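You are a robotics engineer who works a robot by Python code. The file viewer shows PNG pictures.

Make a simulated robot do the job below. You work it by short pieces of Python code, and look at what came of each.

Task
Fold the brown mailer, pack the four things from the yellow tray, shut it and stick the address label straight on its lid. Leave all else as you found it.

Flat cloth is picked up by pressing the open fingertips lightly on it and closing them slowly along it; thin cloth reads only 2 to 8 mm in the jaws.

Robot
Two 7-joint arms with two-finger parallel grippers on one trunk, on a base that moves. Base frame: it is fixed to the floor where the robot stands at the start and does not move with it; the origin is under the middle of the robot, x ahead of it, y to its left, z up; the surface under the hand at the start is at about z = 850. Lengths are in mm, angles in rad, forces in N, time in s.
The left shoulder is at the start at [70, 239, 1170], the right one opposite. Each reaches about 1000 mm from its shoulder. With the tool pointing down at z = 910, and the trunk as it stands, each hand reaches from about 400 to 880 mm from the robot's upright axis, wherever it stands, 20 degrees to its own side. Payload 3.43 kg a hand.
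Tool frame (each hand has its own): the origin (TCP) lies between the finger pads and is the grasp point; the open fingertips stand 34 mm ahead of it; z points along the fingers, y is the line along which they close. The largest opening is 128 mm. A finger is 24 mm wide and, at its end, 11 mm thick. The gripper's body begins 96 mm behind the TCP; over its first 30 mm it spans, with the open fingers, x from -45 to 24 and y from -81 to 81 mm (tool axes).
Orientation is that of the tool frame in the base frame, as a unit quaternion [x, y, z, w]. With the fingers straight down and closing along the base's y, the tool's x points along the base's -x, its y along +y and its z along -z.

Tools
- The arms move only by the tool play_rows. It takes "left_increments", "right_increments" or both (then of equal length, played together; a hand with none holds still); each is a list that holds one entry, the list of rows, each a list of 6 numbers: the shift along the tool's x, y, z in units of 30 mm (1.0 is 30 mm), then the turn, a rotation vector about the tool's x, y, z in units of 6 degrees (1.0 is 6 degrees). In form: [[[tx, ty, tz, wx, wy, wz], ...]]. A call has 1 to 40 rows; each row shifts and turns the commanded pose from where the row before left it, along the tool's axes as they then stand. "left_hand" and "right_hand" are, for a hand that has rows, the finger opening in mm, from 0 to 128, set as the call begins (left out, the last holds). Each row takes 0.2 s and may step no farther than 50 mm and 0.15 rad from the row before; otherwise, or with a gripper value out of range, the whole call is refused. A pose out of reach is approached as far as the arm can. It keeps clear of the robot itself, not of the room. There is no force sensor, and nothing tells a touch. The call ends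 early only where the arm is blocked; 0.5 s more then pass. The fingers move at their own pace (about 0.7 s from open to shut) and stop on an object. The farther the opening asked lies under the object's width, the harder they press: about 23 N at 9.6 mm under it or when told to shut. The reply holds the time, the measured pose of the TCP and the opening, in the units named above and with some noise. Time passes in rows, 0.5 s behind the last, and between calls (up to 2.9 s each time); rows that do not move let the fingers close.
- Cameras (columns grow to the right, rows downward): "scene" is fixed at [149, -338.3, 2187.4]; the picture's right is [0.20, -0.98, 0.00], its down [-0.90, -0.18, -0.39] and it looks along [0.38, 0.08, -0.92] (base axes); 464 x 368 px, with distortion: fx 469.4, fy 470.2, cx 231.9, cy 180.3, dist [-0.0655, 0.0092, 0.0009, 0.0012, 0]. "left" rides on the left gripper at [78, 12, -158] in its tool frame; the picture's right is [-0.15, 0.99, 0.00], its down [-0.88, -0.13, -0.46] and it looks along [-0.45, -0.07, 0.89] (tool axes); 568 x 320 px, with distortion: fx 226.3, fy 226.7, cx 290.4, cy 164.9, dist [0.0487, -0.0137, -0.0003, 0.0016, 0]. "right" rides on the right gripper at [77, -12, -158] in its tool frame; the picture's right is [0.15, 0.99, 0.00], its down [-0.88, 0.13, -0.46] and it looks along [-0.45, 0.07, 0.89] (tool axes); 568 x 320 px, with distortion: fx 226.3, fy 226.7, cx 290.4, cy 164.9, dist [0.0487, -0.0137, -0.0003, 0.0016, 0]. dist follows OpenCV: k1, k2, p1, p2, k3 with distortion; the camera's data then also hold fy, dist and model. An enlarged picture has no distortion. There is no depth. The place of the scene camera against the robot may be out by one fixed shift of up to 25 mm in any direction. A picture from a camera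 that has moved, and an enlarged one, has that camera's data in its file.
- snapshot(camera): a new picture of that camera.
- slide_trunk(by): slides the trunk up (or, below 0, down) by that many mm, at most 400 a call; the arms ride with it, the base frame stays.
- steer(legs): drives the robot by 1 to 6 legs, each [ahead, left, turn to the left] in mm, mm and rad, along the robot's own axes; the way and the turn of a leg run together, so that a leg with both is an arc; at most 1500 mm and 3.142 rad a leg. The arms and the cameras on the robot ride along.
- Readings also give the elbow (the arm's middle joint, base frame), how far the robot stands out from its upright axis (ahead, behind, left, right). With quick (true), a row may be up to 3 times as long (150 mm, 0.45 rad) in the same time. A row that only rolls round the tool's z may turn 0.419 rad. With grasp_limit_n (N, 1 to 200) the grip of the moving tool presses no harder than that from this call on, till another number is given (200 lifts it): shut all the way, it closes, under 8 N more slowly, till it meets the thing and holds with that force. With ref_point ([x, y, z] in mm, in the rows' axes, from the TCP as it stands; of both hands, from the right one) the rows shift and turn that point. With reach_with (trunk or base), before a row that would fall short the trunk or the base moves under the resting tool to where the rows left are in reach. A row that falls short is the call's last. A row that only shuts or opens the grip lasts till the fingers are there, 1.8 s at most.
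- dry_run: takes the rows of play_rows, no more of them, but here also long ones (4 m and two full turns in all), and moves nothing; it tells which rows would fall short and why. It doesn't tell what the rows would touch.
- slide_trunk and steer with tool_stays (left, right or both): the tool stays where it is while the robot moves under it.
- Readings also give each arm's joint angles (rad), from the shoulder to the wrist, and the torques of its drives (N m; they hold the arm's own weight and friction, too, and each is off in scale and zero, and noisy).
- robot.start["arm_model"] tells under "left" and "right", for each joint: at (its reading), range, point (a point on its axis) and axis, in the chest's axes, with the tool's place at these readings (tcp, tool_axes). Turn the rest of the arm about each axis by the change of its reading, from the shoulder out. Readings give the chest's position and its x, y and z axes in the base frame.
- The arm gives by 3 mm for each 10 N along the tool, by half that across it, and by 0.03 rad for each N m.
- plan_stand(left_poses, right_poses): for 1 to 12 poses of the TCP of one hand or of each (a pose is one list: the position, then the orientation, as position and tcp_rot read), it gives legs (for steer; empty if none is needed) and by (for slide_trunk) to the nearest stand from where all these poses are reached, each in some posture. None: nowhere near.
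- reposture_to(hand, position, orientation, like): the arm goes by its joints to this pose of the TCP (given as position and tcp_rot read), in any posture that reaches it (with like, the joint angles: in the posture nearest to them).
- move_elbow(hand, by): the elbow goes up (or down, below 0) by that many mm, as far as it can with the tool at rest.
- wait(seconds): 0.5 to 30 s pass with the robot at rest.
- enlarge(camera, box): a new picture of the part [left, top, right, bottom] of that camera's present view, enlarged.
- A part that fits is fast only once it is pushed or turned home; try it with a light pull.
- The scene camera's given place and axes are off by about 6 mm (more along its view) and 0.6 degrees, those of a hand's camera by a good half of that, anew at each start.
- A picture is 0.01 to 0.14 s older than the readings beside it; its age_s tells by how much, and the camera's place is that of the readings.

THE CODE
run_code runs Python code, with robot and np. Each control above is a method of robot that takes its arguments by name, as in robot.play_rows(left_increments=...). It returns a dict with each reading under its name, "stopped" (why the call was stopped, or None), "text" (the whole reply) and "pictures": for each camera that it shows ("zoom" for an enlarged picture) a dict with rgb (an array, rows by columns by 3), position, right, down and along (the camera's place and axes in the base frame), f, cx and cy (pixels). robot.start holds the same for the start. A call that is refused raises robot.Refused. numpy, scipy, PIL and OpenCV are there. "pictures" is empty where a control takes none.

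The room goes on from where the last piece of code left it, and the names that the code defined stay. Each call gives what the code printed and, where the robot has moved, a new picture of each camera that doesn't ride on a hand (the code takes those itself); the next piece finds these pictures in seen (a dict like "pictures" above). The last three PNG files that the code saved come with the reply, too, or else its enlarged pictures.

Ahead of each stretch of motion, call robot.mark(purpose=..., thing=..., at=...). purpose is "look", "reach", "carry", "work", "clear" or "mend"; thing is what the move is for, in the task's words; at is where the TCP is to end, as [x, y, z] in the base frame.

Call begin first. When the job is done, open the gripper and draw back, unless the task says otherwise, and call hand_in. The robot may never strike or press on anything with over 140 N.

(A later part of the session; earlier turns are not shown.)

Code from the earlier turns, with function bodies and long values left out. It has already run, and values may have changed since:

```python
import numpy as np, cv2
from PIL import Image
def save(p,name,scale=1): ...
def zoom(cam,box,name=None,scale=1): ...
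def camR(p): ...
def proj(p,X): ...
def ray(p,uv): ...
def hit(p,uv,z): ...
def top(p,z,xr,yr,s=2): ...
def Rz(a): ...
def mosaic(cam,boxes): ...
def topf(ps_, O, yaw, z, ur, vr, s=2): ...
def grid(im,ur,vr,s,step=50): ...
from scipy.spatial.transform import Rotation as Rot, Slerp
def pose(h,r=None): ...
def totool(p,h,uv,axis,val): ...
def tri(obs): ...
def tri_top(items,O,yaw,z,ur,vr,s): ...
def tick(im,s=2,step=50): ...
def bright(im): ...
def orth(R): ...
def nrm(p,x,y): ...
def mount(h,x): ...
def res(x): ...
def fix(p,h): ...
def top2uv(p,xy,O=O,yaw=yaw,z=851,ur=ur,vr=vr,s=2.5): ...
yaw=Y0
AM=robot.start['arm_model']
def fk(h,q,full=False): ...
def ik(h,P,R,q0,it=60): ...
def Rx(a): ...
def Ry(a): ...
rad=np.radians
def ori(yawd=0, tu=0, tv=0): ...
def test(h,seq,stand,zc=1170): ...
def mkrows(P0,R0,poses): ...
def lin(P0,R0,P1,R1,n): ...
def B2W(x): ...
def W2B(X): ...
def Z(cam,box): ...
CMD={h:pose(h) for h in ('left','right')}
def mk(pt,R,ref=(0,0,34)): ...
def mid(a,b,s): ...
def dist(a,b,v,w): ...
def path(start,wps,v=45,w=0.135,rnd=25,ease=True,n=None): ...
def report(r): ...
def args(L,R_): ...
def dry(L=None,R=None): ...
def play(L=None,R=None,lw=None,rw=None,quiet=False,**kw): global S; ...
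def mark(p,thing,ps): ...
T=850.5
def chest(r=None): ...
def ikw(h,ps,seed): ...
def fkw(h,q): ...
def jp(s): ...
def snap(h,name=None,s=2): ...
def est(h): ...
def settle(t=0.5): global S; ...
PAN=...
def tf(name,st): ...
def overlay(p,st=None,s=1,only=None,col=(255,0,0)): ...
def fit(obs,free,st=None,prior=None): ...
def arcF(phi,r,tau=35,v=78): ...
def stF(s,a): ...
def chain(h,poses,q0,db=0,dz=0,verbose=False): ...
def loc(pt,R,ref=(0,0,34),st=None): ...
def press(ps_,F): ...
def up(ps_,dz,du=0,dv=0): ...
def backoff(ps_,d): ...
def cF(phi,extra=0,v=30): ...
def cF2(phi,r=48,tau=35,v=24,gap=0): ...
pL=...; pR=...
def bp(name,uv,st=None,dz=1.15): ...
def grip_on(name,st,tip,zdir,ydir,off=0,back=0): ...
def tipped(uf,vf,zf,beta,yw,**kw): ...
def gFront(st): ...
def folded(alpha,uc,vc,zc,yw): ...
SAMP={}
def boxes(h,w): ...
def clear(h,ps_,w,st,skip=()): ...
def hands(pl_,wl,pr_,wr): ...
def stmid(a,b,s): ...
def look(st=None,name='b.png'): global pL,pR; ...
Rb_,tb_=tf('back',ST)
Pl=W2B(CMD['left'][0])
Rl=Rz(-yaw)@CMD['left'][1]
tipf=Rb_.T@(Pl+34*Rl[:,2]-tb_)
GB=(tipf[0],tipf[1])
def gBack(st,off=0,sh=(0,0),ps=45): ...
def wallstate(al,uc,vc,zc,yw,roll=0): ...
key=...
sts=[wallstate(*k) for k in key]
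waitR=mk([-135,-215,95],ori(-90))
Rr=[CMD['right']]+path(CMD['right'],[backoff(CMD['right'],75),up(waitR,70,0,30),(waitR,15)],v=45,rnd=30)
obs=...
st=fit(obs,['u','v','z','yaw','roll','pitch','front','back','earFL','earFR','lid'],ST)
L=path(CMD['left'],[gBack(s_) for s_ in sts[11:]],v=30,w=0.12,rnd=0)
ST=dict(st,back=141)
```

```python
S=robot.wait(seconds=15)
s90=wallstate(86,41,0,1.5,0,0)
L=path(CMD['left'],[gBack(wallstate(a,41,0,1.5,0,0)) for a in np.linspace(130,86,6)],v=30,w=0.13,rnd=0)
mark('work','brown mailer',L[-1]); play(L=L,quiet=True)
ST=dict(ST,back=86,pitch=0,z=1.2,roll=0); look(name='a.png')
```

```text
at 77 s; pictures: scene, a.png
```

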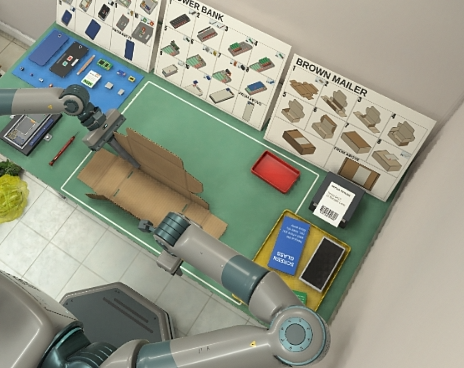

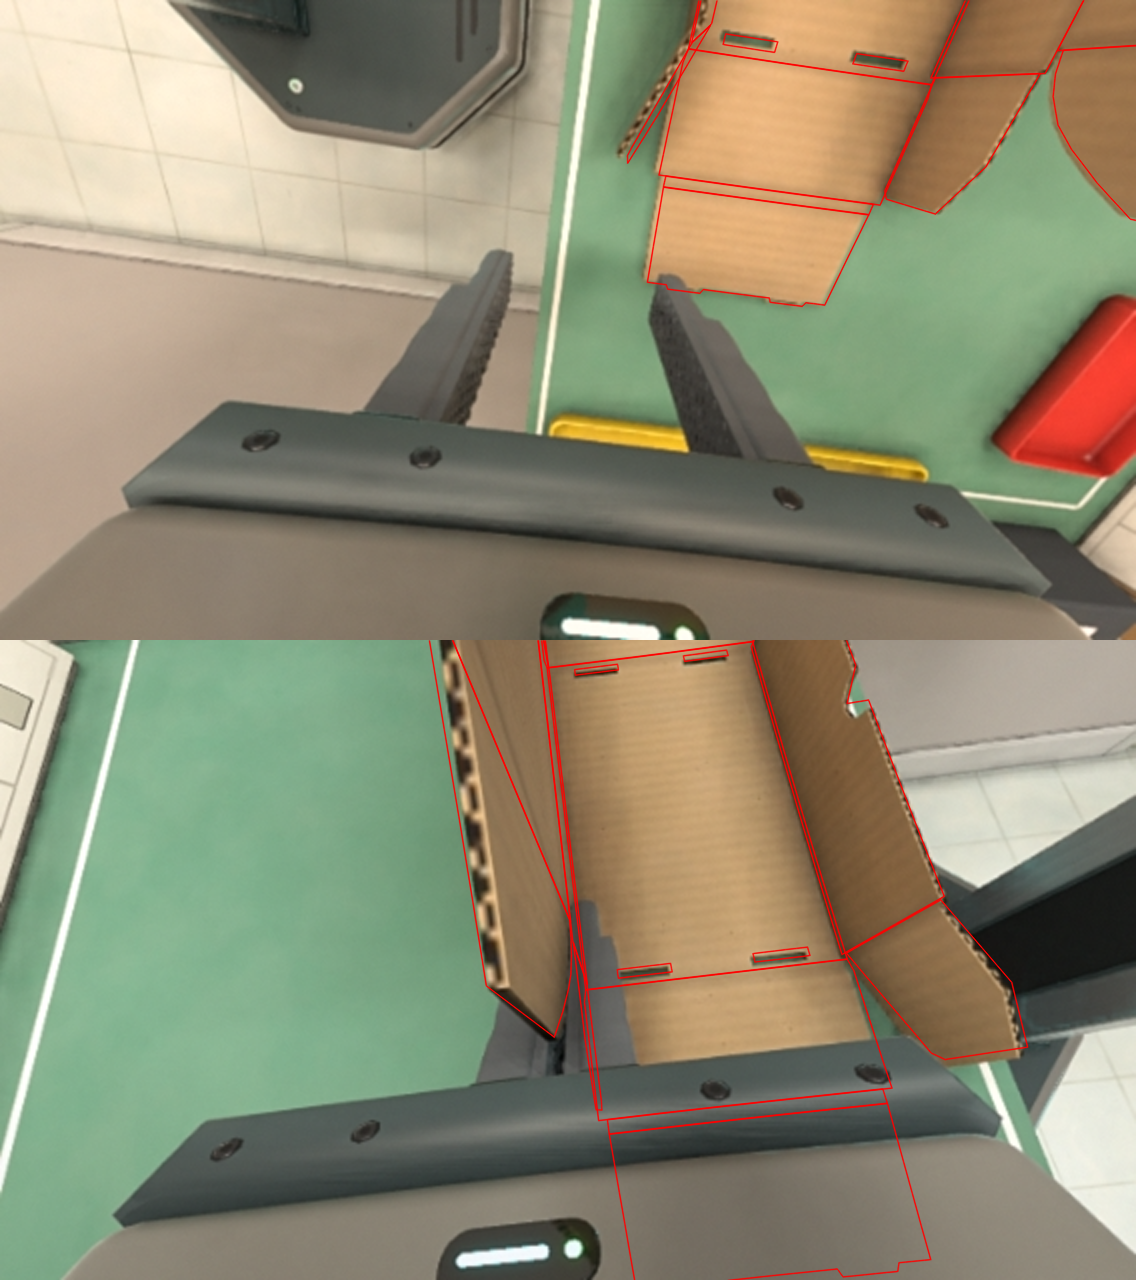

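```python
obs=[(pL,2,'floor',(-34.9,101.3),(780,957-640)),(pL,2,'floor',(34.9,101.3),(645,972-640)),(pL,2,'floor',(34.9,-101.3),(596,672-640)),(pL,2,'floor',(-34.9,-101.3),(706,657-640)),(pL,2,'front',(-128.5,104.7),(939,899-640)),(pL,2,'earFL',(-110.7,166.3),(1016,1056-640)),(pL,2,'flapL',(232,150.3),(507,988-640)),
(pR,2,'floor',(-34.9,-101.3),(748,42)),(pR,2,'floor',(34.9,-101.3),(879,62)),(pR,2,'inR',(-60.3,-237.7),(644,279)),(pR,2,'inR',(60.3,-237.7),(823,305)),(pR,2,'earFR',(-110.7,-166.3),(622,155)),(pR,2,'earBR',(110.7,-166.3),(934,213)),(pR,2,'earBR',(126.6,-104.7),(1038,73))]
ST=fit(obs,['u','v','z','yaw','roll','pitch','front','back','earFL','earFR','lid'],ST)
def prof_pts(w,half=11.5):
    P=[]
    for a,b in ((0,34),(6.5,34.3),(9.5,32.5),(11,29),(11,-4)):
        for sx in (-half,half):
            for sy in (-1,1): P.append((sx*(1 if a<10 else 0.85),sy*(w/2+a),b))
    return np.array(P)
def ear_pose(sd,fb,e,R,r=44,zt=8,gap=0,st=None):
    """closed fingertips behind an ear; sd +1 left -1 right; fb -1 front +1 back; e fold angle"""
    f=rad(e); d=np.array([-fb*np.sin(f),sd*np.cos(f),0]); n=np.array([fb*np.cos(f),sd*np.sin(f),0])
    pts=(prof_pts(0)-[0,0,34])@R.T; low=pts[:,2].min(); pts_=pts[pts[:,2]<low+40]
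    near=pts[np.array([p[2]>28 for p in prof_pts(0)])]
    c=np.array([66*fb,104.7*sd,0])+r*d+n*(1.3+gap-(near@n).min()); c[2]=zt-low
    return loc(c,R,st=st)
def side_pose(sd,s,z,tau,ref,u=8,st=None,tu=0):
    """tool point ref at s inward of the side crease, height z; wrist leaning outward by tau"""
    return loc([u,sd*(107.7-s),z],ori(0,tu,sd*tau),ref,st)
RF=ori(-90); RBk=ori(-90,0,-52)
seq=[ear_pose(-1,-1,e,RF) for e in (-22,20,60,100,140,160)]+[up(ear_pose(-1,-1,100,RF),60)]+[ear_pose(-1,1,e,RBk) for e in (-10,0,40,80,120,160)]
seq+=[side_pose(-1,-118,20,50,(0,0,34)),side_pose(-1,-40,65,58,(0,0,34)),side_pose(-1,-2,48,55,(0,-25,34)),side_pose(-1,-2,33,0,(0,-25,34))]
dense=path(CMD['right'],seq,v=45,w=0.2,rnd=0)
for db in (0,-100):
    q=S['right_joint angles']; c0=CMD['right']
    print(db,chain('right',dense,q,db)[:4])
    chain('right',[p for a,b in zip([c0]+seq,seq) for p in [b]],q,db,verbose=True)
```

```text
{'u': -28.2, 'v': -2.9, 'z': 0.3, 'yaw': 0.1, 'roll': -0.0, 'pitch': -0.1, 'front': 86.1, 'back': 85.4, 'earFL': -21.5, 'earFR': -25.3, 'lid': 0.2} res mm [-0.  -0.5 -0.7 -0.2  0.8 -0.9 -0.1  0.3 -0.1  0.3 -0.4 -0.6 -0.  -0.2
  0.5 -0.5 -0.4 -0.6  1.   0.7 -0.4 -1.  -0.5  0.7 -0.4 -0.3  0.3 -0.4]
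0 (np.float64(0.0), np.float64(0.07), 183, -619)
[ 1.83  0.62 -2.02  2.38 -1.64  1.22  0.16] 0.0 [-124. -143.  278.] [-107. -459.  396.]
[ 1.82  0.66 -2.01  2.3  -1.61  1.23  0.03] 0.0 [ -93. -154.  278.] [-115. -472.  392.]
[ 1.8   0.62 -1.98  2.2  -1.58  1.24 -0.03] 0.0 [ -64. -144.  278.] [-106. -461.  388.]
[ 1.78  0.55 -1.95  2.13 -1.56  1.25 -0.03] 0.0 [ -48. -114.  278.] [ -89. -433.  384.]
[ 1.77  0.48 -1.93  2.11 -1.56  1.26  0.03] 0.0 [-54. -84. 278.] [ -76. -405.  382.]
[ 1.76  0.45 -1.91  2.13 -1.56  1.26  0.08] 0.0 [-65. -71. 278.] [ -71. -394.  380.]
[ 1.86  0.57 -1.87  2.13 -1.44  1.33 -0.06] 0.0 [ -48. -114.  338.] [-100. -440.  414.]
[ 1.33  0.96 -1.58  1.71 -0.89  0.86 -1.2 ] 0.0 [  60. -361.  183.] [-200. -567.  252.]
[ 1.33  0.98 -1.58  1.74 -0.9   0.85 -1.2 ] 0.0 [  51. -364.  183.] [-207. -572.  252.]
[ 1.32  1.03 -1.6   1.85 -0.94  0.8  -1.15] 0.0 [  20. -362.  183.] [-224. -585.  255.]
[ 1.33  1.03 -1.63  1.94 -1.01  0.73 -1.05] 0.0 [  -3. -337.  183.] [-222. -585.  256.]
[ 1.35  0.98 -1.65  1.97 -1.07  0.68 -0.96] 0.0 [  -5. -308.  183.] [-205. -571.  256.]
[ 1.36  0.91 -1.65  1.92 -1.09  0.67 -0.92] 0.0 [  12. -283.  183.] [-182. -552.  253.]
[ 1.1   1.2  -1.31  1.9  -0.99  0.98 -2.75] 0.0 [ -19. -435.  194.] [-297. -623.  241.]
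[ 1.1   1.12 -1.27  1.98 -0.96  0.87 -2.65] 0.0 [ -19. -380.  208.] [-269. -607.  228.]
[ 1.18  1.02 -1.33  2.04 -1.13  0.82 -2.42] 0.0 [ -20. -319.  223.] [-230. -584.  228.]
[ 1.62  0.52 -1.67  2.02 -1.57  1.49 -1.65] 0.0 [-20. -88. 303.] [ -77. -420.  331.]
-100 (np.float64(0.0), np.float64(0.24), 183, -571)
[ 1.8   0.6  -1.99  2.08 -1.54  1.23 -0.14] 0.0 [-124. -143.  278.] [-202. -453.  389.]
[ 1.79  0.61 -1.97  1.98 -1.51  1.25 -0.25] 0.0 [ -93. -154.  278.] [-203. -457.  383.]
[ 1.76  0.57 -1.95  1.87 -1.49  1.26 -0.31] 0.0 [ -64. -144.  278.] [-192. -440.  377.]
[ 1.74  0.5  -1.92  1.8  -1.48  1.28 -0.31] 0.0 [ -48. -114.  278.] [-178. -412.  373.]
[ 1.73  0.44 -1.91  1.79 -1.48  1.28 -0.26] 0.0 [-54. -84. 278.] [-168. -389.  371.]
[ 1.73  0.42 -1.9   1.81 -1.49  1.29 -0.21] 0.0 [-65. -71. 278.] [-165. -381.  370.]
[ 1.81  0.51 -1.85  1.8  -1.4   1.37 -0.33] 0.0 [ -48. -114.  338.] [-185. -417.  401.]
[ 1.31  0.76 -1.48  1.3  -0.85  1.06 -1.33] 0.0 [  60. -361.  183.] [-242. -506.  234.]
[ 1.31  0.78 -1.48  1.34 -0.85  1.05 -1.32] 0.0 [  51. -364.  183.] [-248. -514.  234.]
[ 1.3   0.85 -1.49  1.48 -0.88  0.99 -1.27] 0.0 [  20. -362.  183.] [-267. -534.  236.]
[ 1.3   0.86 -1.51  1.59 -0.92  0.91 -1.19] 0.0 [  -3. -337.  183.] [-270. -538.  237.]
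[ 1.31  0.82 -1.53  1.61 -0.95  0.86 -1.13] 0.0 [  -5. -308.  183.] [-259. -526.  237.]
[ 1.32  0.75 -1.53  1.56 -0.96  0.86 -1.11] 0.0 [  12. -283.  183.] [-240. -504.  234.]
[ 1.11  0.99 -1.2   1.56 -1.01  1.16 -2.81] 0.0 [ -19. -435.  194.] [-326. -576.  211.]
[ 1.09  0.92 -1.14  1.64 -0.97  1.07 -2.71] 0.0 [ -19. -380.  208.] [-307. -558.  199.]
[ 1.15  0.85 -1.19  1.69 -1.09  1.02 -2.55] 0.0 [ -20. -319.  223.] [-279. -535.  203.]
[ 1.58  0.45 -1.62  1.67 -1.57  1.52 -1.92] 0.0 [-20. -88. 303.] [-165. -393.  319.]
at 77 s; pictures: none, as the robot has not moved
```

```python
def chain(h,poses,q0,db=0,dz=0,verbose=False,dv=0):
    c,Rc=chest(); c=c+Rz(yaw)@np.array([db,dv,dz]); q=np.array(q0); rg=np.array(AM[h]['range']); worst=0; mg=9; low=1e9; minv=1e9
    for ps_ in poses:
        q,e,er=ik(h,Rc.T@(ps_[0]-c),Rc.T@ps_[1],q,20); worst=max(worst,e+300*er); m=np.minimum(q-rg[:,0],rg[:,1]-q); mg=min(mg,m.min())
        pts=fk(h,q,True)[2]@Rc.T+c; low=min(low,W2B(pts[5])[2],W2B(pts[3])[2]); minv=min(minv,W2B(pts[3])[1])
        if verbose: print(q.round(2),round(e,1),W2B(pts[5]).round(),W2B(pts[3]).round())
    return round(float(worst),1),round(float(mg),2),round(low),round(minv),q
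tray=path(seq[-1],[mk([85,-533,100],ori(0)),mk([85,-533,5],ori(0)),mk([-70,-525,5],ori(10)),mk([-70,-425,5],ori(0))],w=0.2,rnd=0)
res_=chain('right',dense,S['right_joint angles'],-45,dv=120); print(res_[:4], chain('right',tray,res_[4],-45,dv=120)[:4])
Pw=np.array([329.7,-475.4,1157.1]); Rw=Rot.from_quat([0.003,0.923,-0.107,-0.371]).as_matrix(); print('room wall v',min(W2B(Pw+Rw@p)[1] for p in prof_pts(112.2)))
robot.mark(purpose='reach',thing='brown mailer',at=[round(float(x)) for x in CMD['right'][0]])
S=robot.steer(legs=[[-45,120,0]],tool_stays='both'); report(S); print(W2B([*S['robot x, y, heading'][:2],T]),S['robot x, y, heading'],S['stands out']); look()
```

```text
(0.0, 0.02, 183, -504) (92.0, 0.02, 275, -531)
room wall v -627.2112161564328
left tip [41.3 80.7 32.9] meas-cmd [-2.  -2.6 -1.5] [ 0.003  0.001 -0.001] w 2.6 q [1.333, 0.536, -1.452, 1.632, -1.288, 0.934, -0.625] tq [30.03, 1.39, 10.28, -0.29, 0.25, -0.61, 0.24] elbow [-136.  554.  231.]
right tip [-132.4 -218.3   91.3] meas-cmd [ 2.7 -3.4 -3.7] [ 0.001  0.002 -0.003] w 64.0 q [2.047, 1.159, -2.0, 2.279, -1.422, 1.457, -0.49] tq [14.56, -6.38, 12.35, -0.96, -0.32, 0.32, 0.12] elbow [-323. -498.  394.]
t 80.6 stopped None chest z 1167.2
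[-578.8200961   118.91919817    0.        ] [123.7, 326.2, -0.374] [696.0, 299.0, 504.0, 699.0]
at 81 s; pictures: scene, b.png
```

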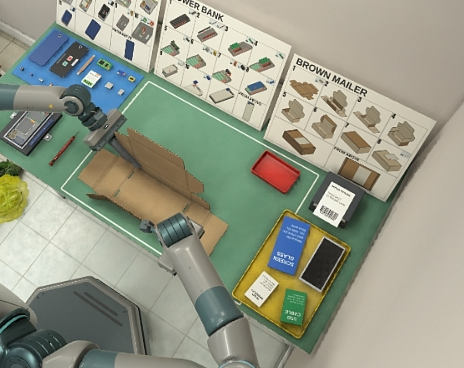

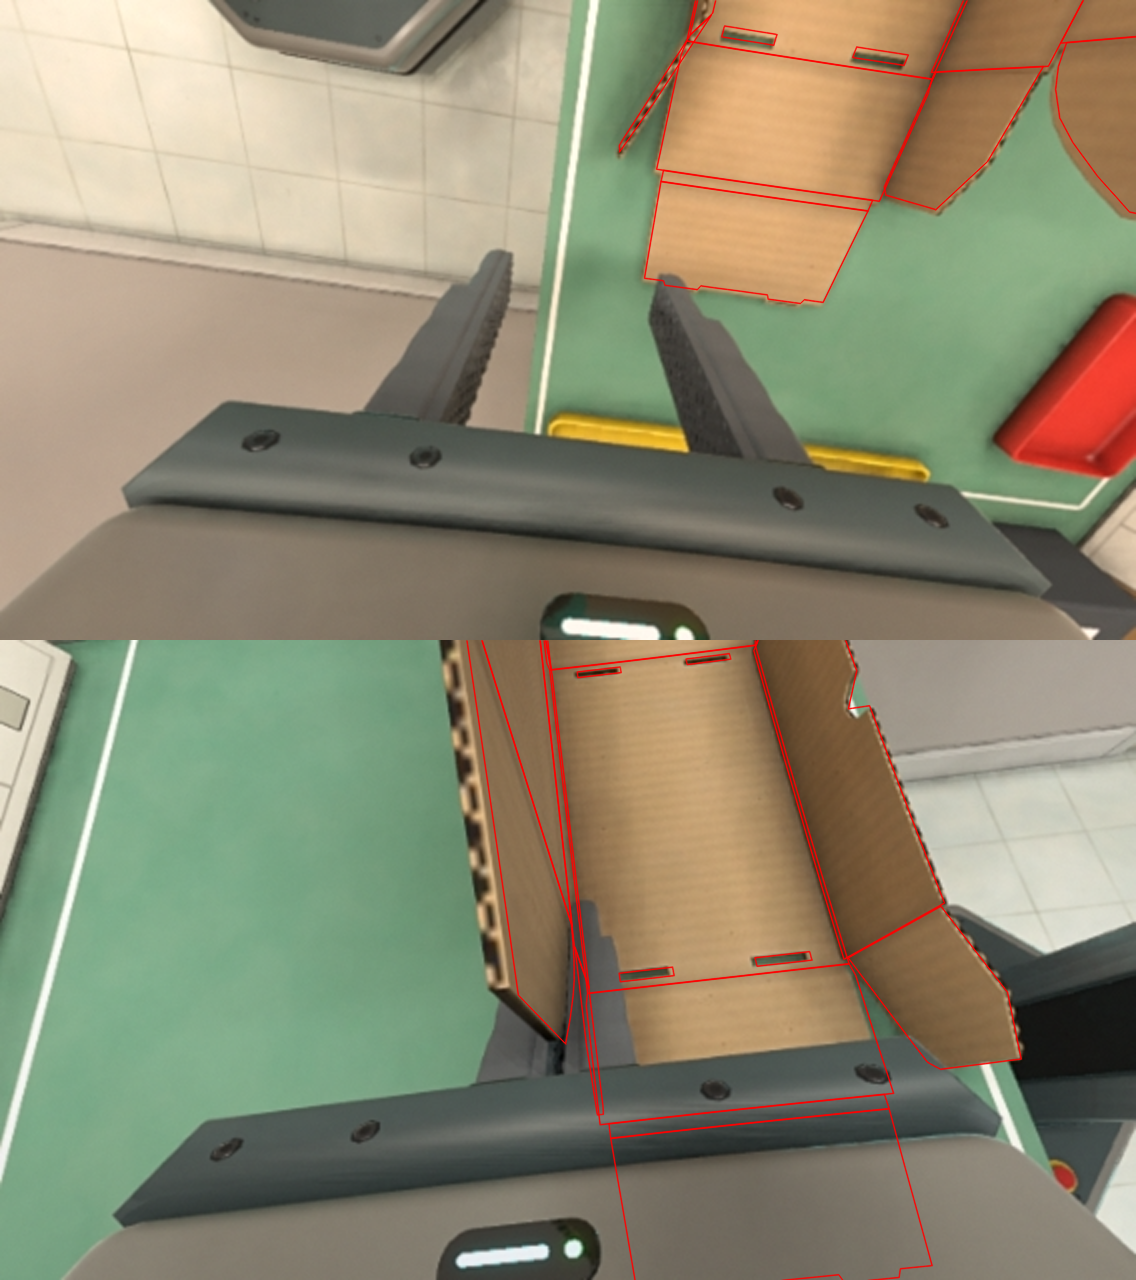

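```python
ST.update(u=-28.6,v=-4.5,z=1.2,roll=0,pitch=0)
for h in ('left','right'): CMD[h]=est(h)
a0=ear_pose(-1,-1,-25,RF,gap=14)
Rr=path(CMD['right'],[up(a0,45,-5,-5),(a0,22)]+[(ear_pose(-1,-1,e,RF),14) for e in np.linspace(-20,160,19)],v=30,rnd=6)
print(len(Rr),[clear('right',p,0,ST,('earFR',))[0] for p in Rr[::3]],hands(CMD['left'],3,Rr[-1],0))
if dry(R=Rr):
    mark('work','brown mailer',Rr[-1]); play(R=Rr,rw=0); look(dict(ST,earFR=158))
```

```text
18 [(86.1, 'tip+', 'table'), (35.5, 'shank+', 'front'), (8.3, 'tip+', 'table'), (5.9, 'tip+', 'outR'), (5.9, 'tip+', 'outR'), (5.9, 'tip+', 'floor')] (133.5, 'cam', 'cam')
dry: every row is in reach
left tip [40.2 81.5 36.3] meas-cmd [-1.5  0.8  2.9] [-0.024 -0.002 -0.   ] w 2.7 q [1.326, 0.543, -1.442, 1.637, -1.278, 0.925, -0.641] tq [27.9, -0.63, 8.05, -0.38, -0.3, 0.05, 0.31] elbow [-139.  556.  228.]
right tip [-65.3 -72.6   8.8] meas-cmd [0.1 0.5 0.5] [-0.002  0.001  0.002] w 0.0 q [1.808, 0.721, -1.991, 2.105, -1.552, 1.255, -0.227] tq [20.64, -0.92, 13.13, -0.18, 0.13, 0.11, 0.07] elbow [-172. -376.  386.]
t 84.5 stopped None chest z 1166.2
at 85 s; pictures: scene, b.png
```

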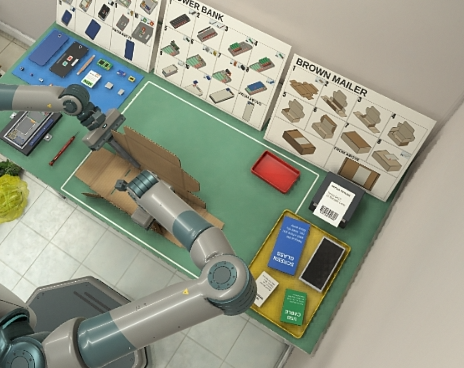

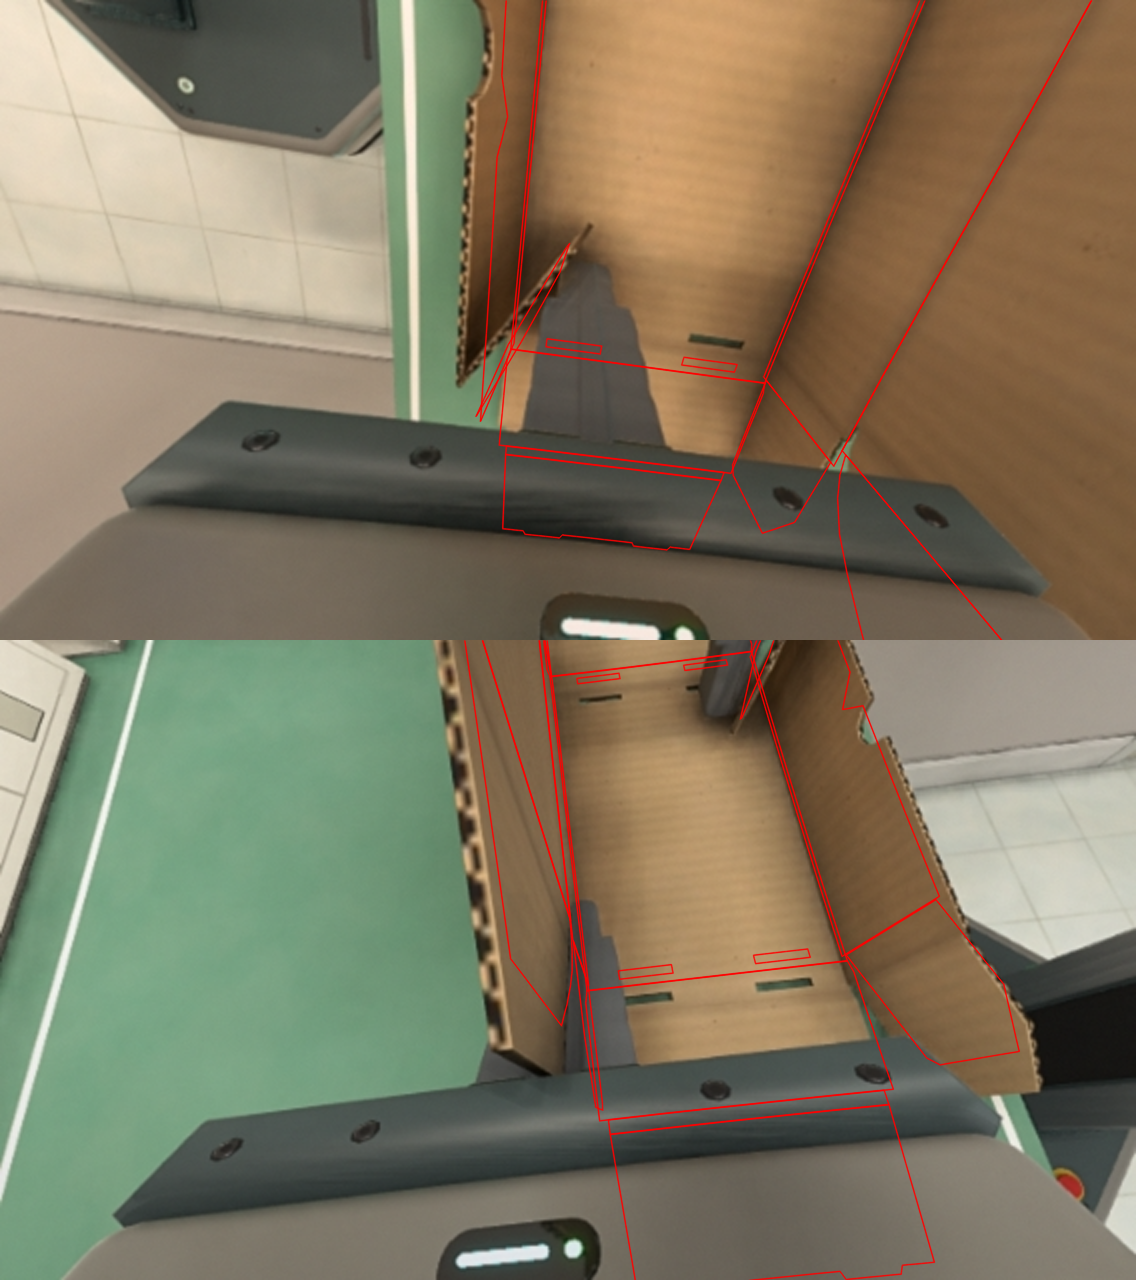

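```python
obs=[(pL,2,'floor',(-34.9,101.3),(784,986-640)),(pL,2,'floor',(34.9,101.3),(645,998-640)),(pL,2,'floor',(34.9,-101.3),(600,699-640)),(pL,2,'front',(-128.5,104.7),(967,934-640)),(pL,2,'front',(-128.5,10),(887,738-640)),(pL,2,'earFL',(-110.7,166.3),(1036,1091-640)),(pL,2,'flapL',(232,150.3),(511,1049-640)),
(pR,2,'floor',(34.9,-101.3),(716,341)),(pR,2,'front',(-128.5,-104.7),(464,380)),(pR,2,'front',(-128.5,-10),(477,101)),(pR,2,'earFR',(-110.7,-166.3),(570,246)),(pR,2,'earFR',(-73.3,-166.3),(589,225)),(pR,2,'back',(128.7,-104.7),(843,437))]
ST=fit(obs,['u','v','z','yaw','roll','pitch','front','back','earFL','earFR','lid'],dict(ST,earFR=150,v=8))
Image.fromarray(np.vstack([overlay(pR,ST,2),overlay(pL,ST,2)])).save('b.png')
zoom('right',[200,80,380,220],'a.png',2.5); print(S['text'])
```

```text
{'u': -27.6, 'v': 9.8, 'z': -0.8, 'yaw': -0.3, 'roll': 0.5, 'pitch': -1.0, 'front': 79.0, 'back': 85.5, 'earFL': -22.8, 'earFR': 149.0, 'lid': -0.6} res mm [-0.1 -1.   0.6  0.2  0.  -0.8 -0.4 -1.  -1.3 -1.2 -0.5 -0.6 -0.  -0.
  0.2 -1.4 -0.8 -0.3 -1.  -2.1  0.1  0.   0.8 -1.1  0.  -0.3]
time_s: 84.5
left_position: [697.3, 88.8, 910.3]
left_tcp_rot: [-0.529, 0.752, -0.195, -0.342]
left_width: 2.7
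left_joint angles: [1.326, 0.543, -1.442, 1.637, -1.278, 0.925, -0.641]
left_joint torques: [27.9, -0.63, 8.05, -0.38, -0.3, 0.05, 0.31]
left_elbow: [692.7, 573.7, 1078.0]
right_position: [532.7, -38.7, 893.3]
right_tcp_rot: [0.825, 0.566, -0.001, 0.0]
right_width: 0.0
right_joint angles: [1.808, 0.721, -1.991, 2.105, -1.552, 1.255, -0.227]
right_joint torques: [20.64, -0.92, 13.13, -0.18, 0.13, 0.11, 0.07]
right_elbow: [323.1, -283.1, 1236.3]
right joints allow a turn about the tool's z of: [3.142, -2.618]
trunk travel left (down, up): [-648.0, 292.0]
robot x, y, heading: [123.7, 326.2, -0.374]
stands out: [696.0, 299.0, 509.0, 580.0]
chest position: [129.0, 327.3, 1166.2]
chest axes: [[0.9332, -0.3594, -0.004], [0.3594, 0.9332, 0.0], [0.0037, -0.0014, 1.0]]
at 85 s; pictures: b.png, a.png
```

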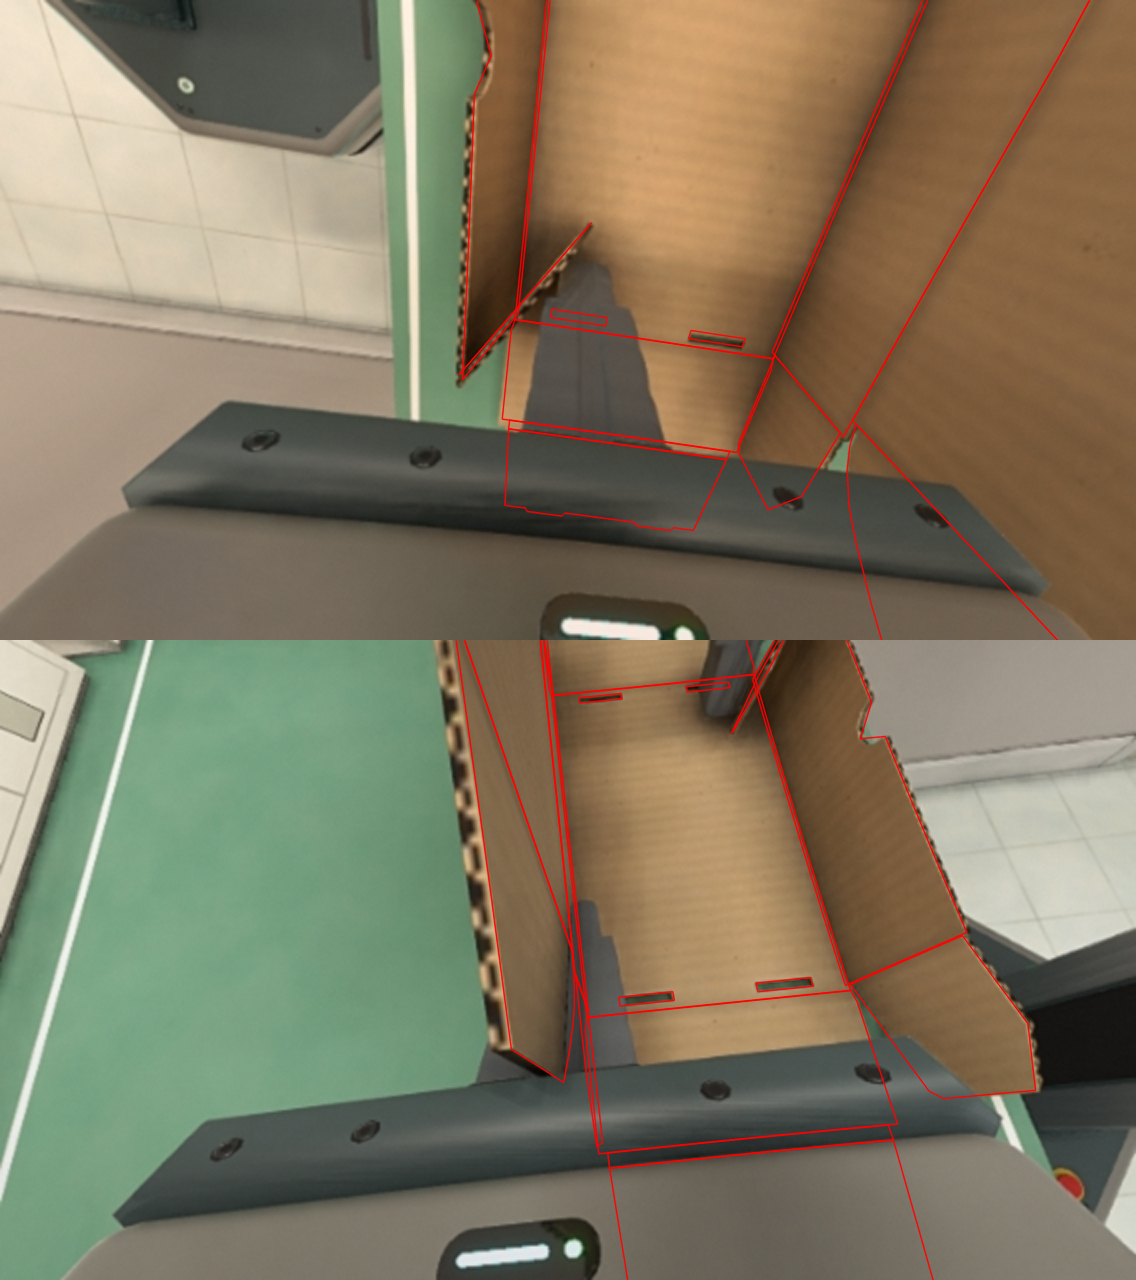

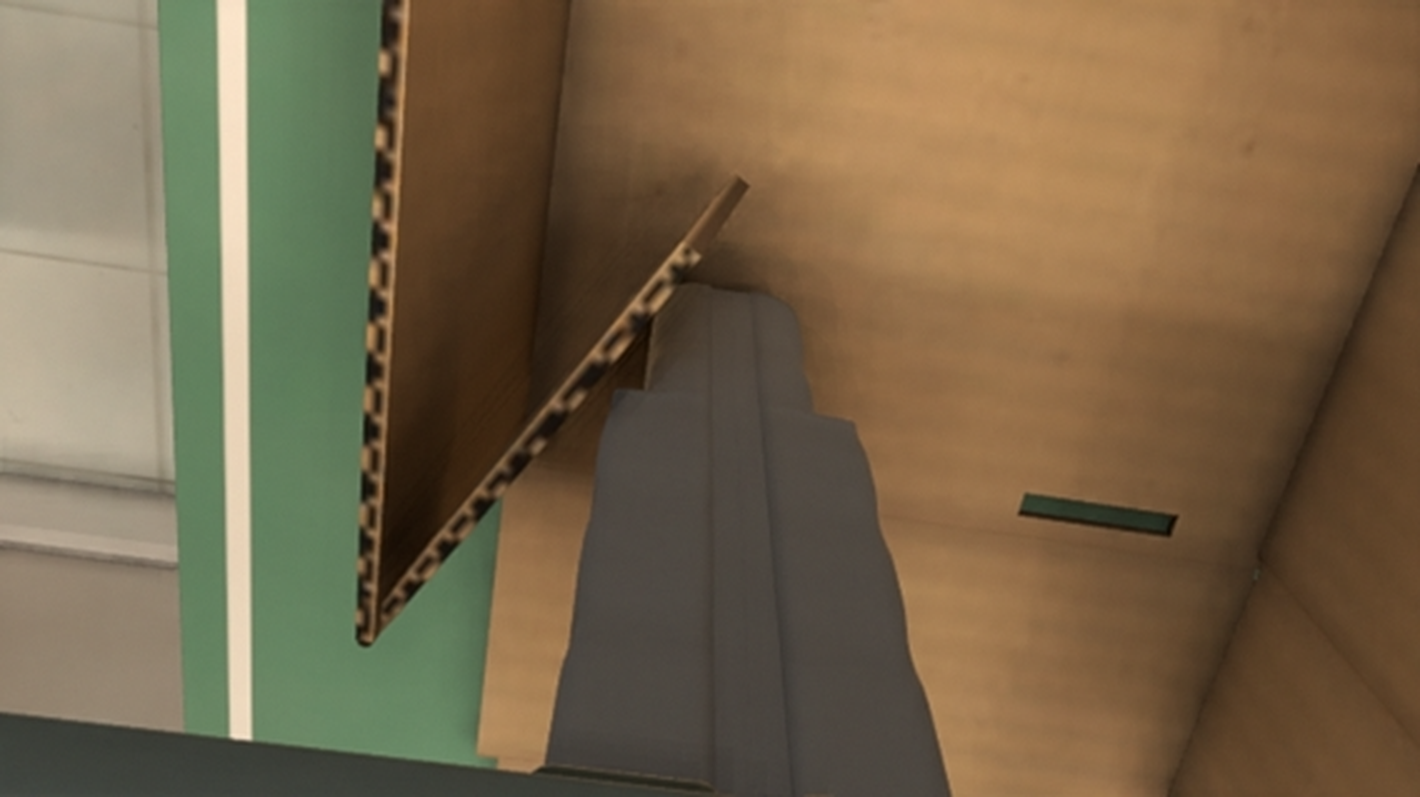

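```python
ST.update(z=1.2,roll=0,pitch=0)
Rr=path(CMD['right'],[ear_pose(-1,-1,170,RF)],v=8)
mark('work','brown mailer',Rr[-1]); play(R=Rr+[Rr[-1]]*3,quiet=True); look(dict(ST,earFR=160,front=77),'a.png')
Rr=path(CMD['right'],[ear_pose(-1,-1,e,RF,zt=9) for e in np.linspace(160,62,10)],v=22,rnd=0)
mark('clear','brown mailer',Rr[-1]); play(R=Rr); look(dict(ST,earFR=90,front=86))
```

```text
left tip [41.8 81.4 35.7] meas-cmd [0.1 0.7 2.3] [-0.022 -0.002 -0.   ] w 2.7 q [1.328, 0.543, -1.442, 1.637, -1.276, 0.927, -0.639] tq [26.64, 0.65, 8.24, -0.92, -0.26, 0.11, 0.21] elbow [-139.  558.  229.]
right tip [ -64.  -129.7    9.4] meas-cmd [-1.1 -0.4  0.1] [ 0.001  0.002 -0.001] w 0.0 q [1.84, 0.853, -2.028, 2.11, -1.55, 1.264, -0.347] tq [20.25, -1.4, 12.25, -0.23, -0.4, 0.36, -0.01] elbow [-212. -419.  381.]
t 87.8 stopped None chest z 1165.3
at 88 s; pictures: scene, a.png, b.png
```

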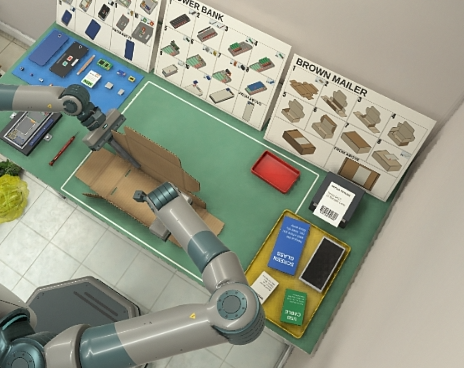

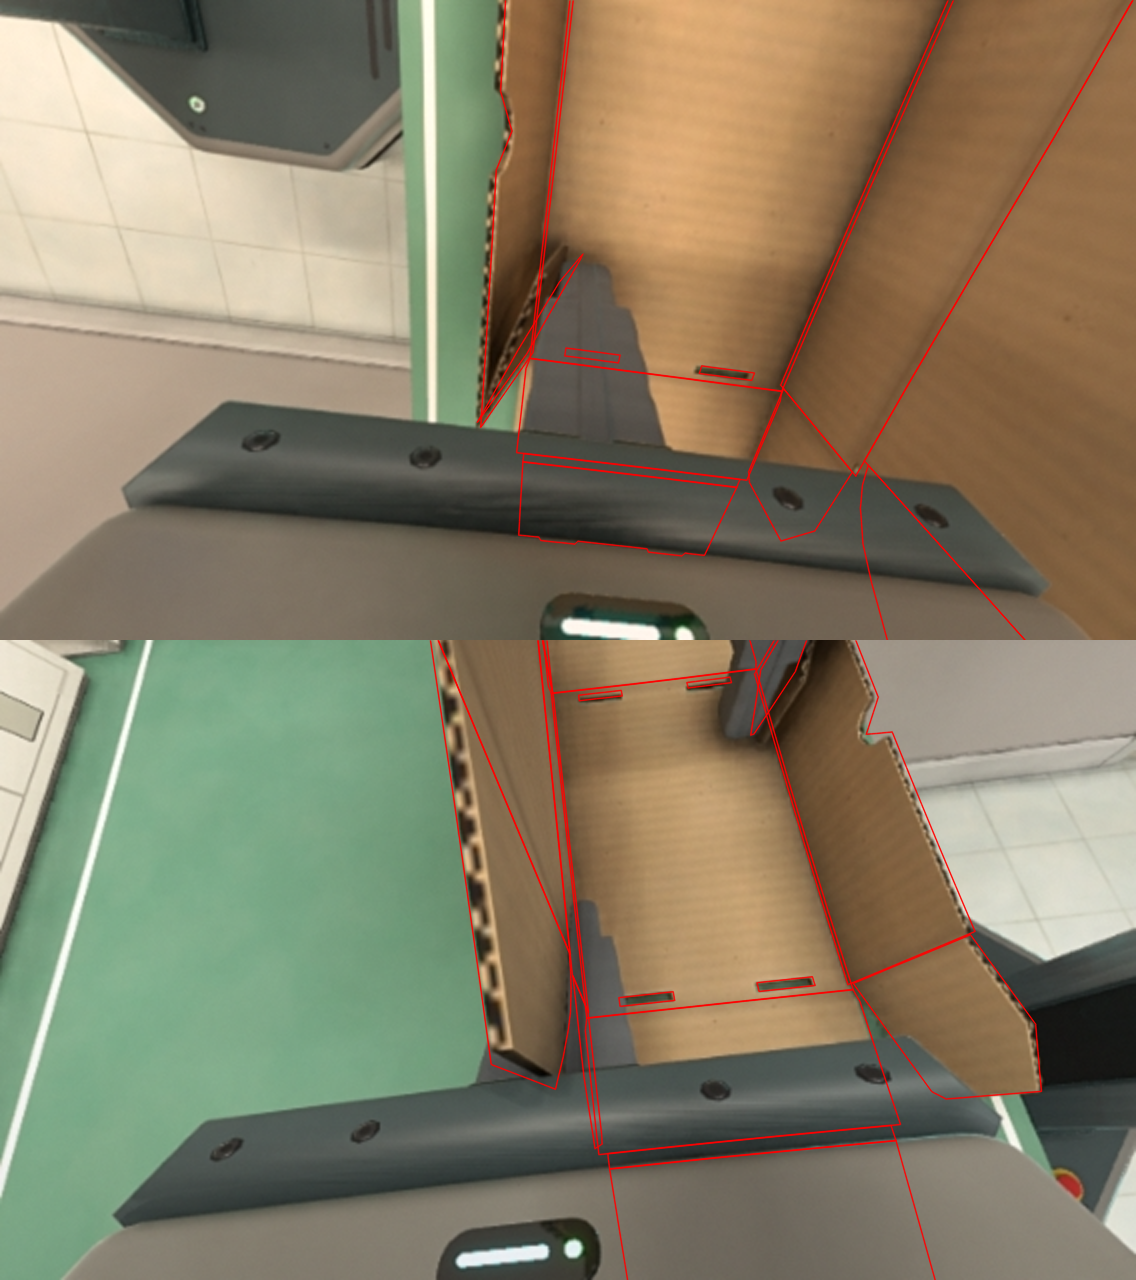

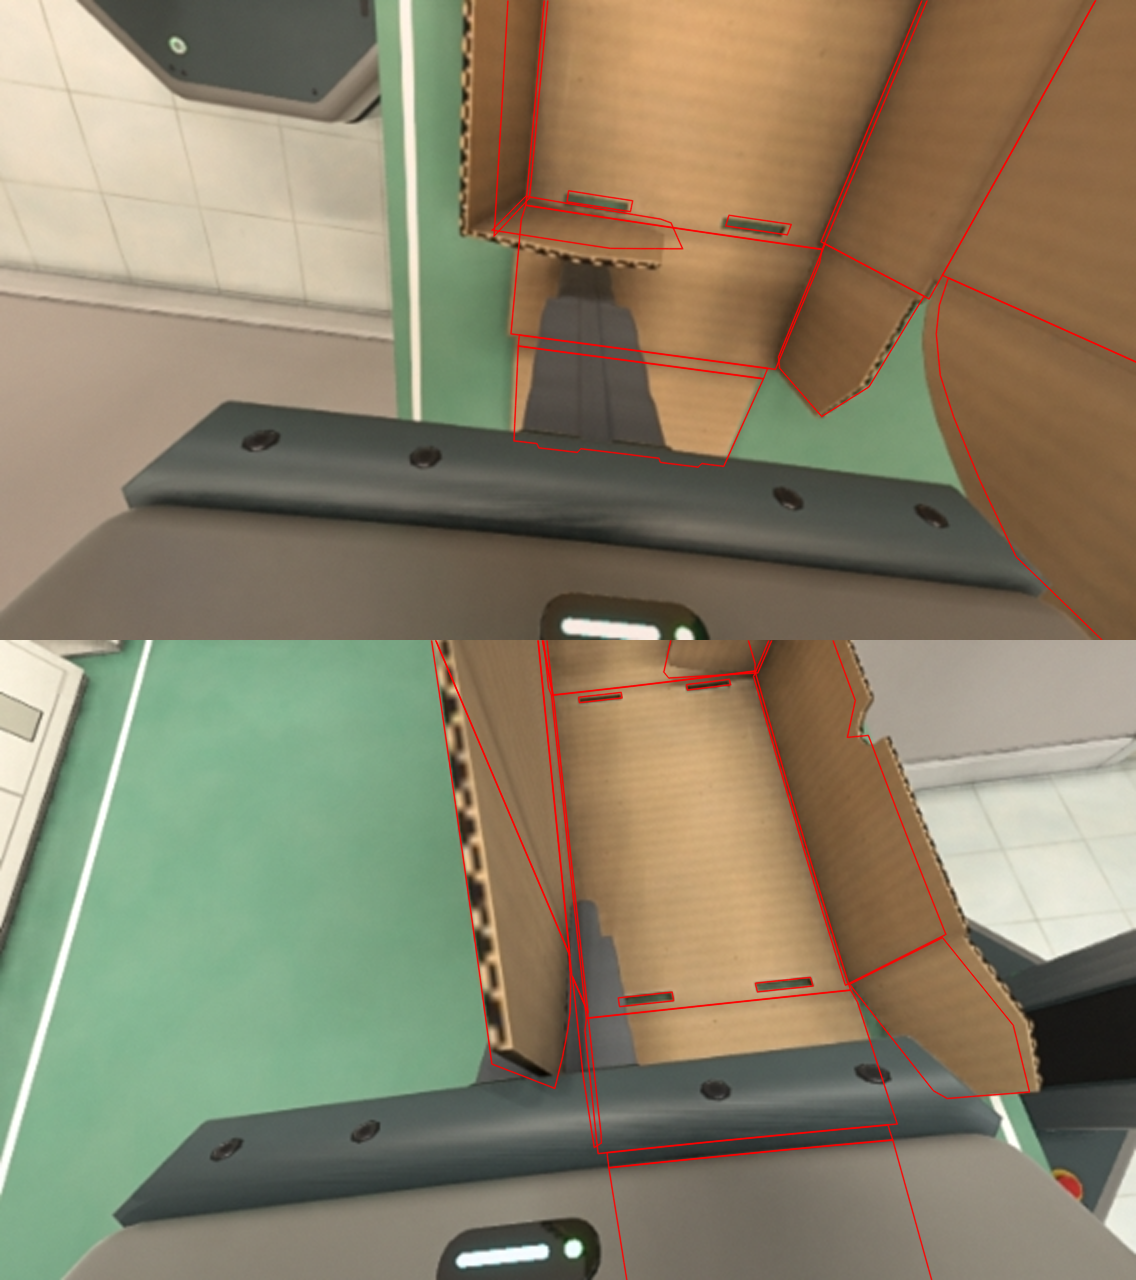

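```python
obs=[(pL,2,'floor',(-34.9,101.3),(784,986-640)),(pL,2,'floor',(34.9,101.3),(645,998-640)),(pL,2,'floor',(34.9,-101.3),(600,699-640)),(pL,2,'front',(-128.5,104.7),(967,934-640)),(pL,2,'front',(-128.5,10),(887,738-640)),(pL,2,'earFL',(-110.7,166.3),(1036,1091-640)),(pL,2,'flapL',(232,150.3),(511,1049-640)),
(pR,2,'floor',(34.9,-101.3),(754,228)),(pR,2,'floor',(-34.9,-101.3),(598,204)),(pR,2,'front',(-128.5,-104.7),(467,232)),(pR,2,'earFR',(-110.7,-166.3),(660,262)),(pR,2,'earFR',(-73.3,-166.3),(664,234)),(pR,2,'earBR',(110.7,-166.3),(819,414))]
ST=fit(obs,['u','v','z','yaw','roll','pitch','front','back','earFL','earFR','lid'],dict(ST,earFR=85))
zoom('left',[280,0,440,90],'a.png',2.5); zoom('right',[220,70,420,183],'c.png',2.5);
```

```text
{'u': -28.0, 'v': 9.6, 'z': 0.2, 'yaw': -0.4, 'roll': 0.3, 'pitch': -0.1, 'front': 78.0, 'back': 84.3, 'earFL': -23.3, 'earFR': 86.9, 'lid': 2.5} res mm [-0.4 -1.   0.2  0.3  0.5 -0.3 -0.3 -0.7 -0.6 -1.3 -0.5 -0.7  0.1  0.5
  0.6 -1.8 -0.1 -1.7 -0.7 -0.8 -0.4 -0.3  0.2  0.2 -0.   0.3]
at 88 s; pictures: a.png, c.png
```

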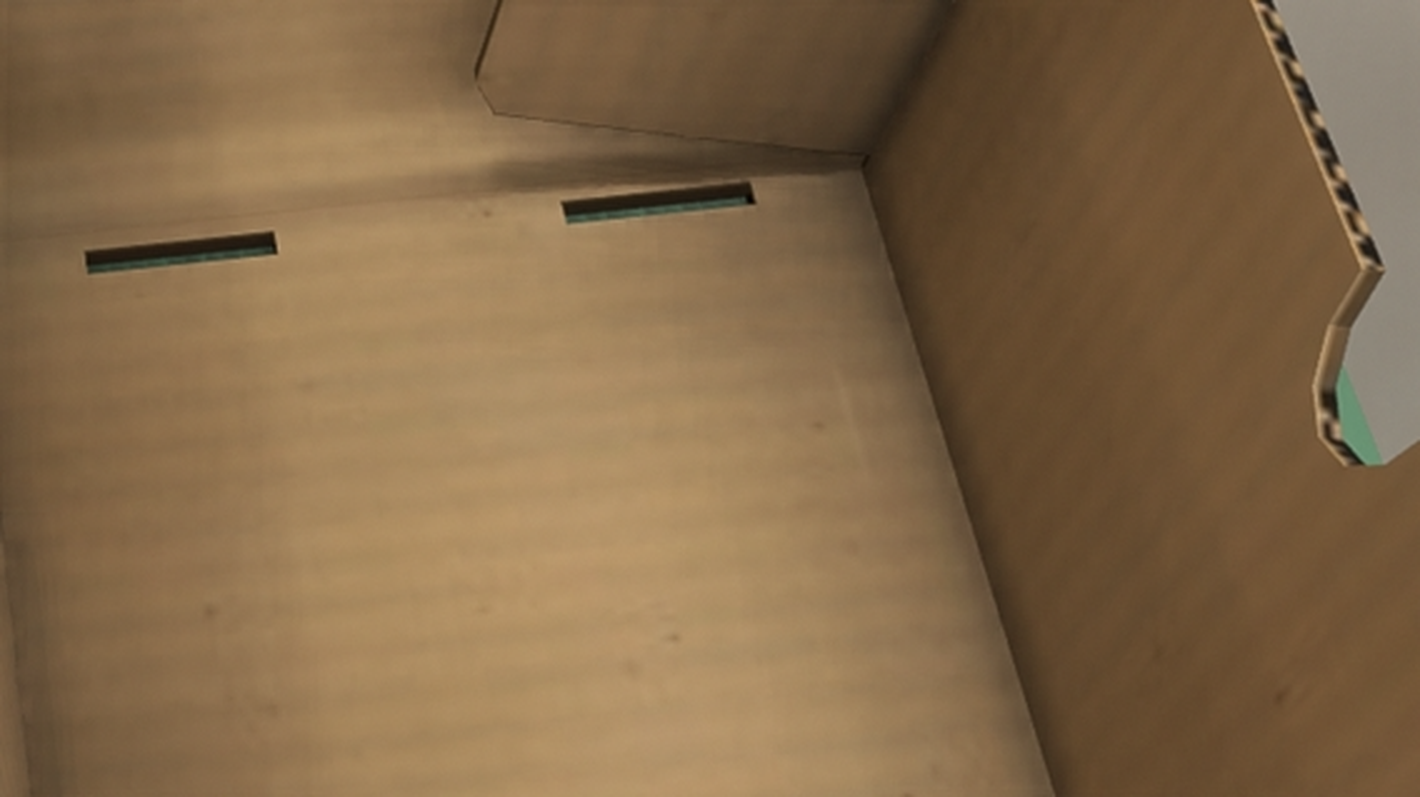

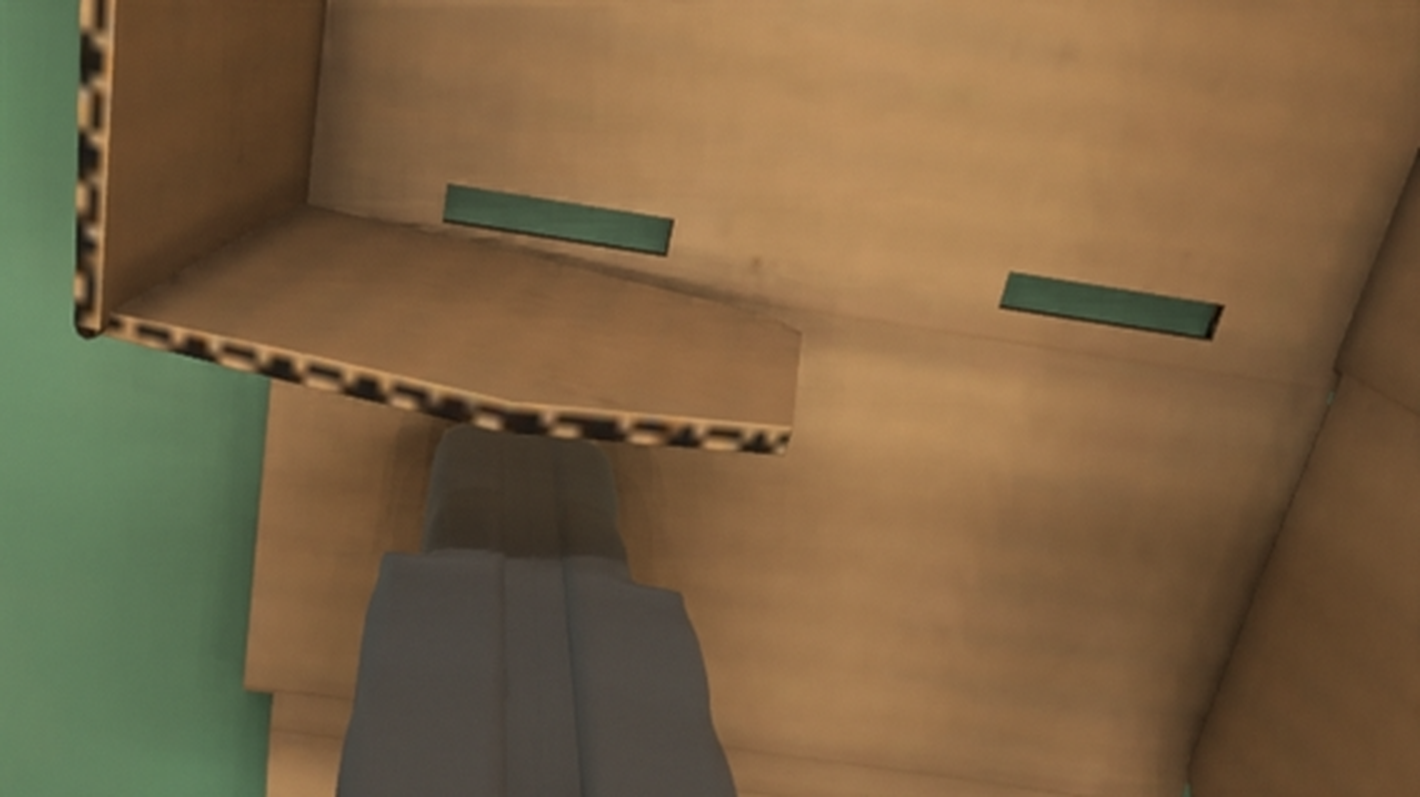

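```python
ST.update(z=1.2,roll=0,pitch=0,lid=0)
a0=ear_pose(-1,1,-3,RBk,gap=8,zt=10)
Rr=path(CMD['right'],[loc([-10,-185,22],ori(-90,0,-20)),loc([80,-200,24],ori(-90,0,-48)),(a0,20)]+[(ear_pose(-1,1,e,RBk,zt=10),14) for e in np.linspace(2,172,19)],v=40,rnd=14)
print(len(Rr))
for p in Rr: print(W2B(p[0]+34*p[1][:,2]).round(),clear('right',p,0,ST,('table','outR','inR','stripR','floor'))[:2])
print(chain('right',Rr,S['right_joint angles'])[:4]); dry(R=Rr)
```

```text
20
[ -59. -137.   11.] [(26.2, 'tip+', 'earFR'), (26.6, 'shank+', 'earFR')]
[ -50. -154.   16.] [(35.2, 'body', 'flapR'), (43.1, 'tip+', 'earFR')]
[ -40. -171.   21.] [(53.2, 'body', 'flapR'), (60.2, 'tip+', 'earFR')]
[ -19. -178.   22.] [(47.3, 'tip+', 'earBR'), (51.4, 'shank+', 'earBR')]
[   6. -183.   22.] [(26.4, 'tip+', 'earBR'), (35.9, 'tip-', 'earBR')]
[  31. -187.   23.] [(19.8, 'tip+', 'earBR'), (21.7, 'tip-', 'earBR')]
[  52. -181.   23.] [(14.5, 'tip-', 'earBR'), (18.7, 'tip+', 'earBR')]
[  56. -161.   21.] [(3.9, 'tip-', 'earBR'), (14.7, 'tip+', 'earBR')]
[  58. -142.   20.] [(4.3, 'tip-', 'earBR'), (8.4, 'shank-', 'earBR')]
[  45. -140.   19.] [(-6.5, 'tip-', 'earBR'), (2.4, 'tip+', 'earBR')]
[  31. -141.   19.] [(-4.4, 'tip+', 'earBR'), (5.9, 'tip-', 'earBR')]
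[  18. -137.   19.] [(6.9, 'shank+', 'earBR'), (8.1, 'tip+', 'earBR')]
[   6. -129.   19.] [(15.7, 'shank+', 'earBR'), (19.6, 'tip+', 'earBR')]
[  -2. -117.   19.] [(23.1, 'shank+', 'earBR'), (25.7, 'tip-', 'earFR')]
[  -7. -104.   19.] [(17.6, 'tip-', 'earFR'), (27.8, 'shank+', 'earBR')]
[ -7. -90.  19.] [(16.4, 'tip-', 'earFR'), (20.6, 'shank-', 'earFR')]
[ -4. -77.  19.] [(18.4, 'shank-', 'earFR'), (19.7, 'tip-', 'earFR')]
[  3. -65.  19.] [(10.9, 'body', 'flapR'), (18.1, 'shank+', 'earBR')]
[ 14. -56.  19.] [(2.8, 'body', 'flapR'), (7.5, 'shank+', 'back')]
[ 19. -54.  19.] [(0.9, 'body', 'flapR'), (2.7, 'shank+', 'earBR')]
(0.0, 0.44, 185, -489)
dry: every row is in reach
at 88 s; pictures: scene
```

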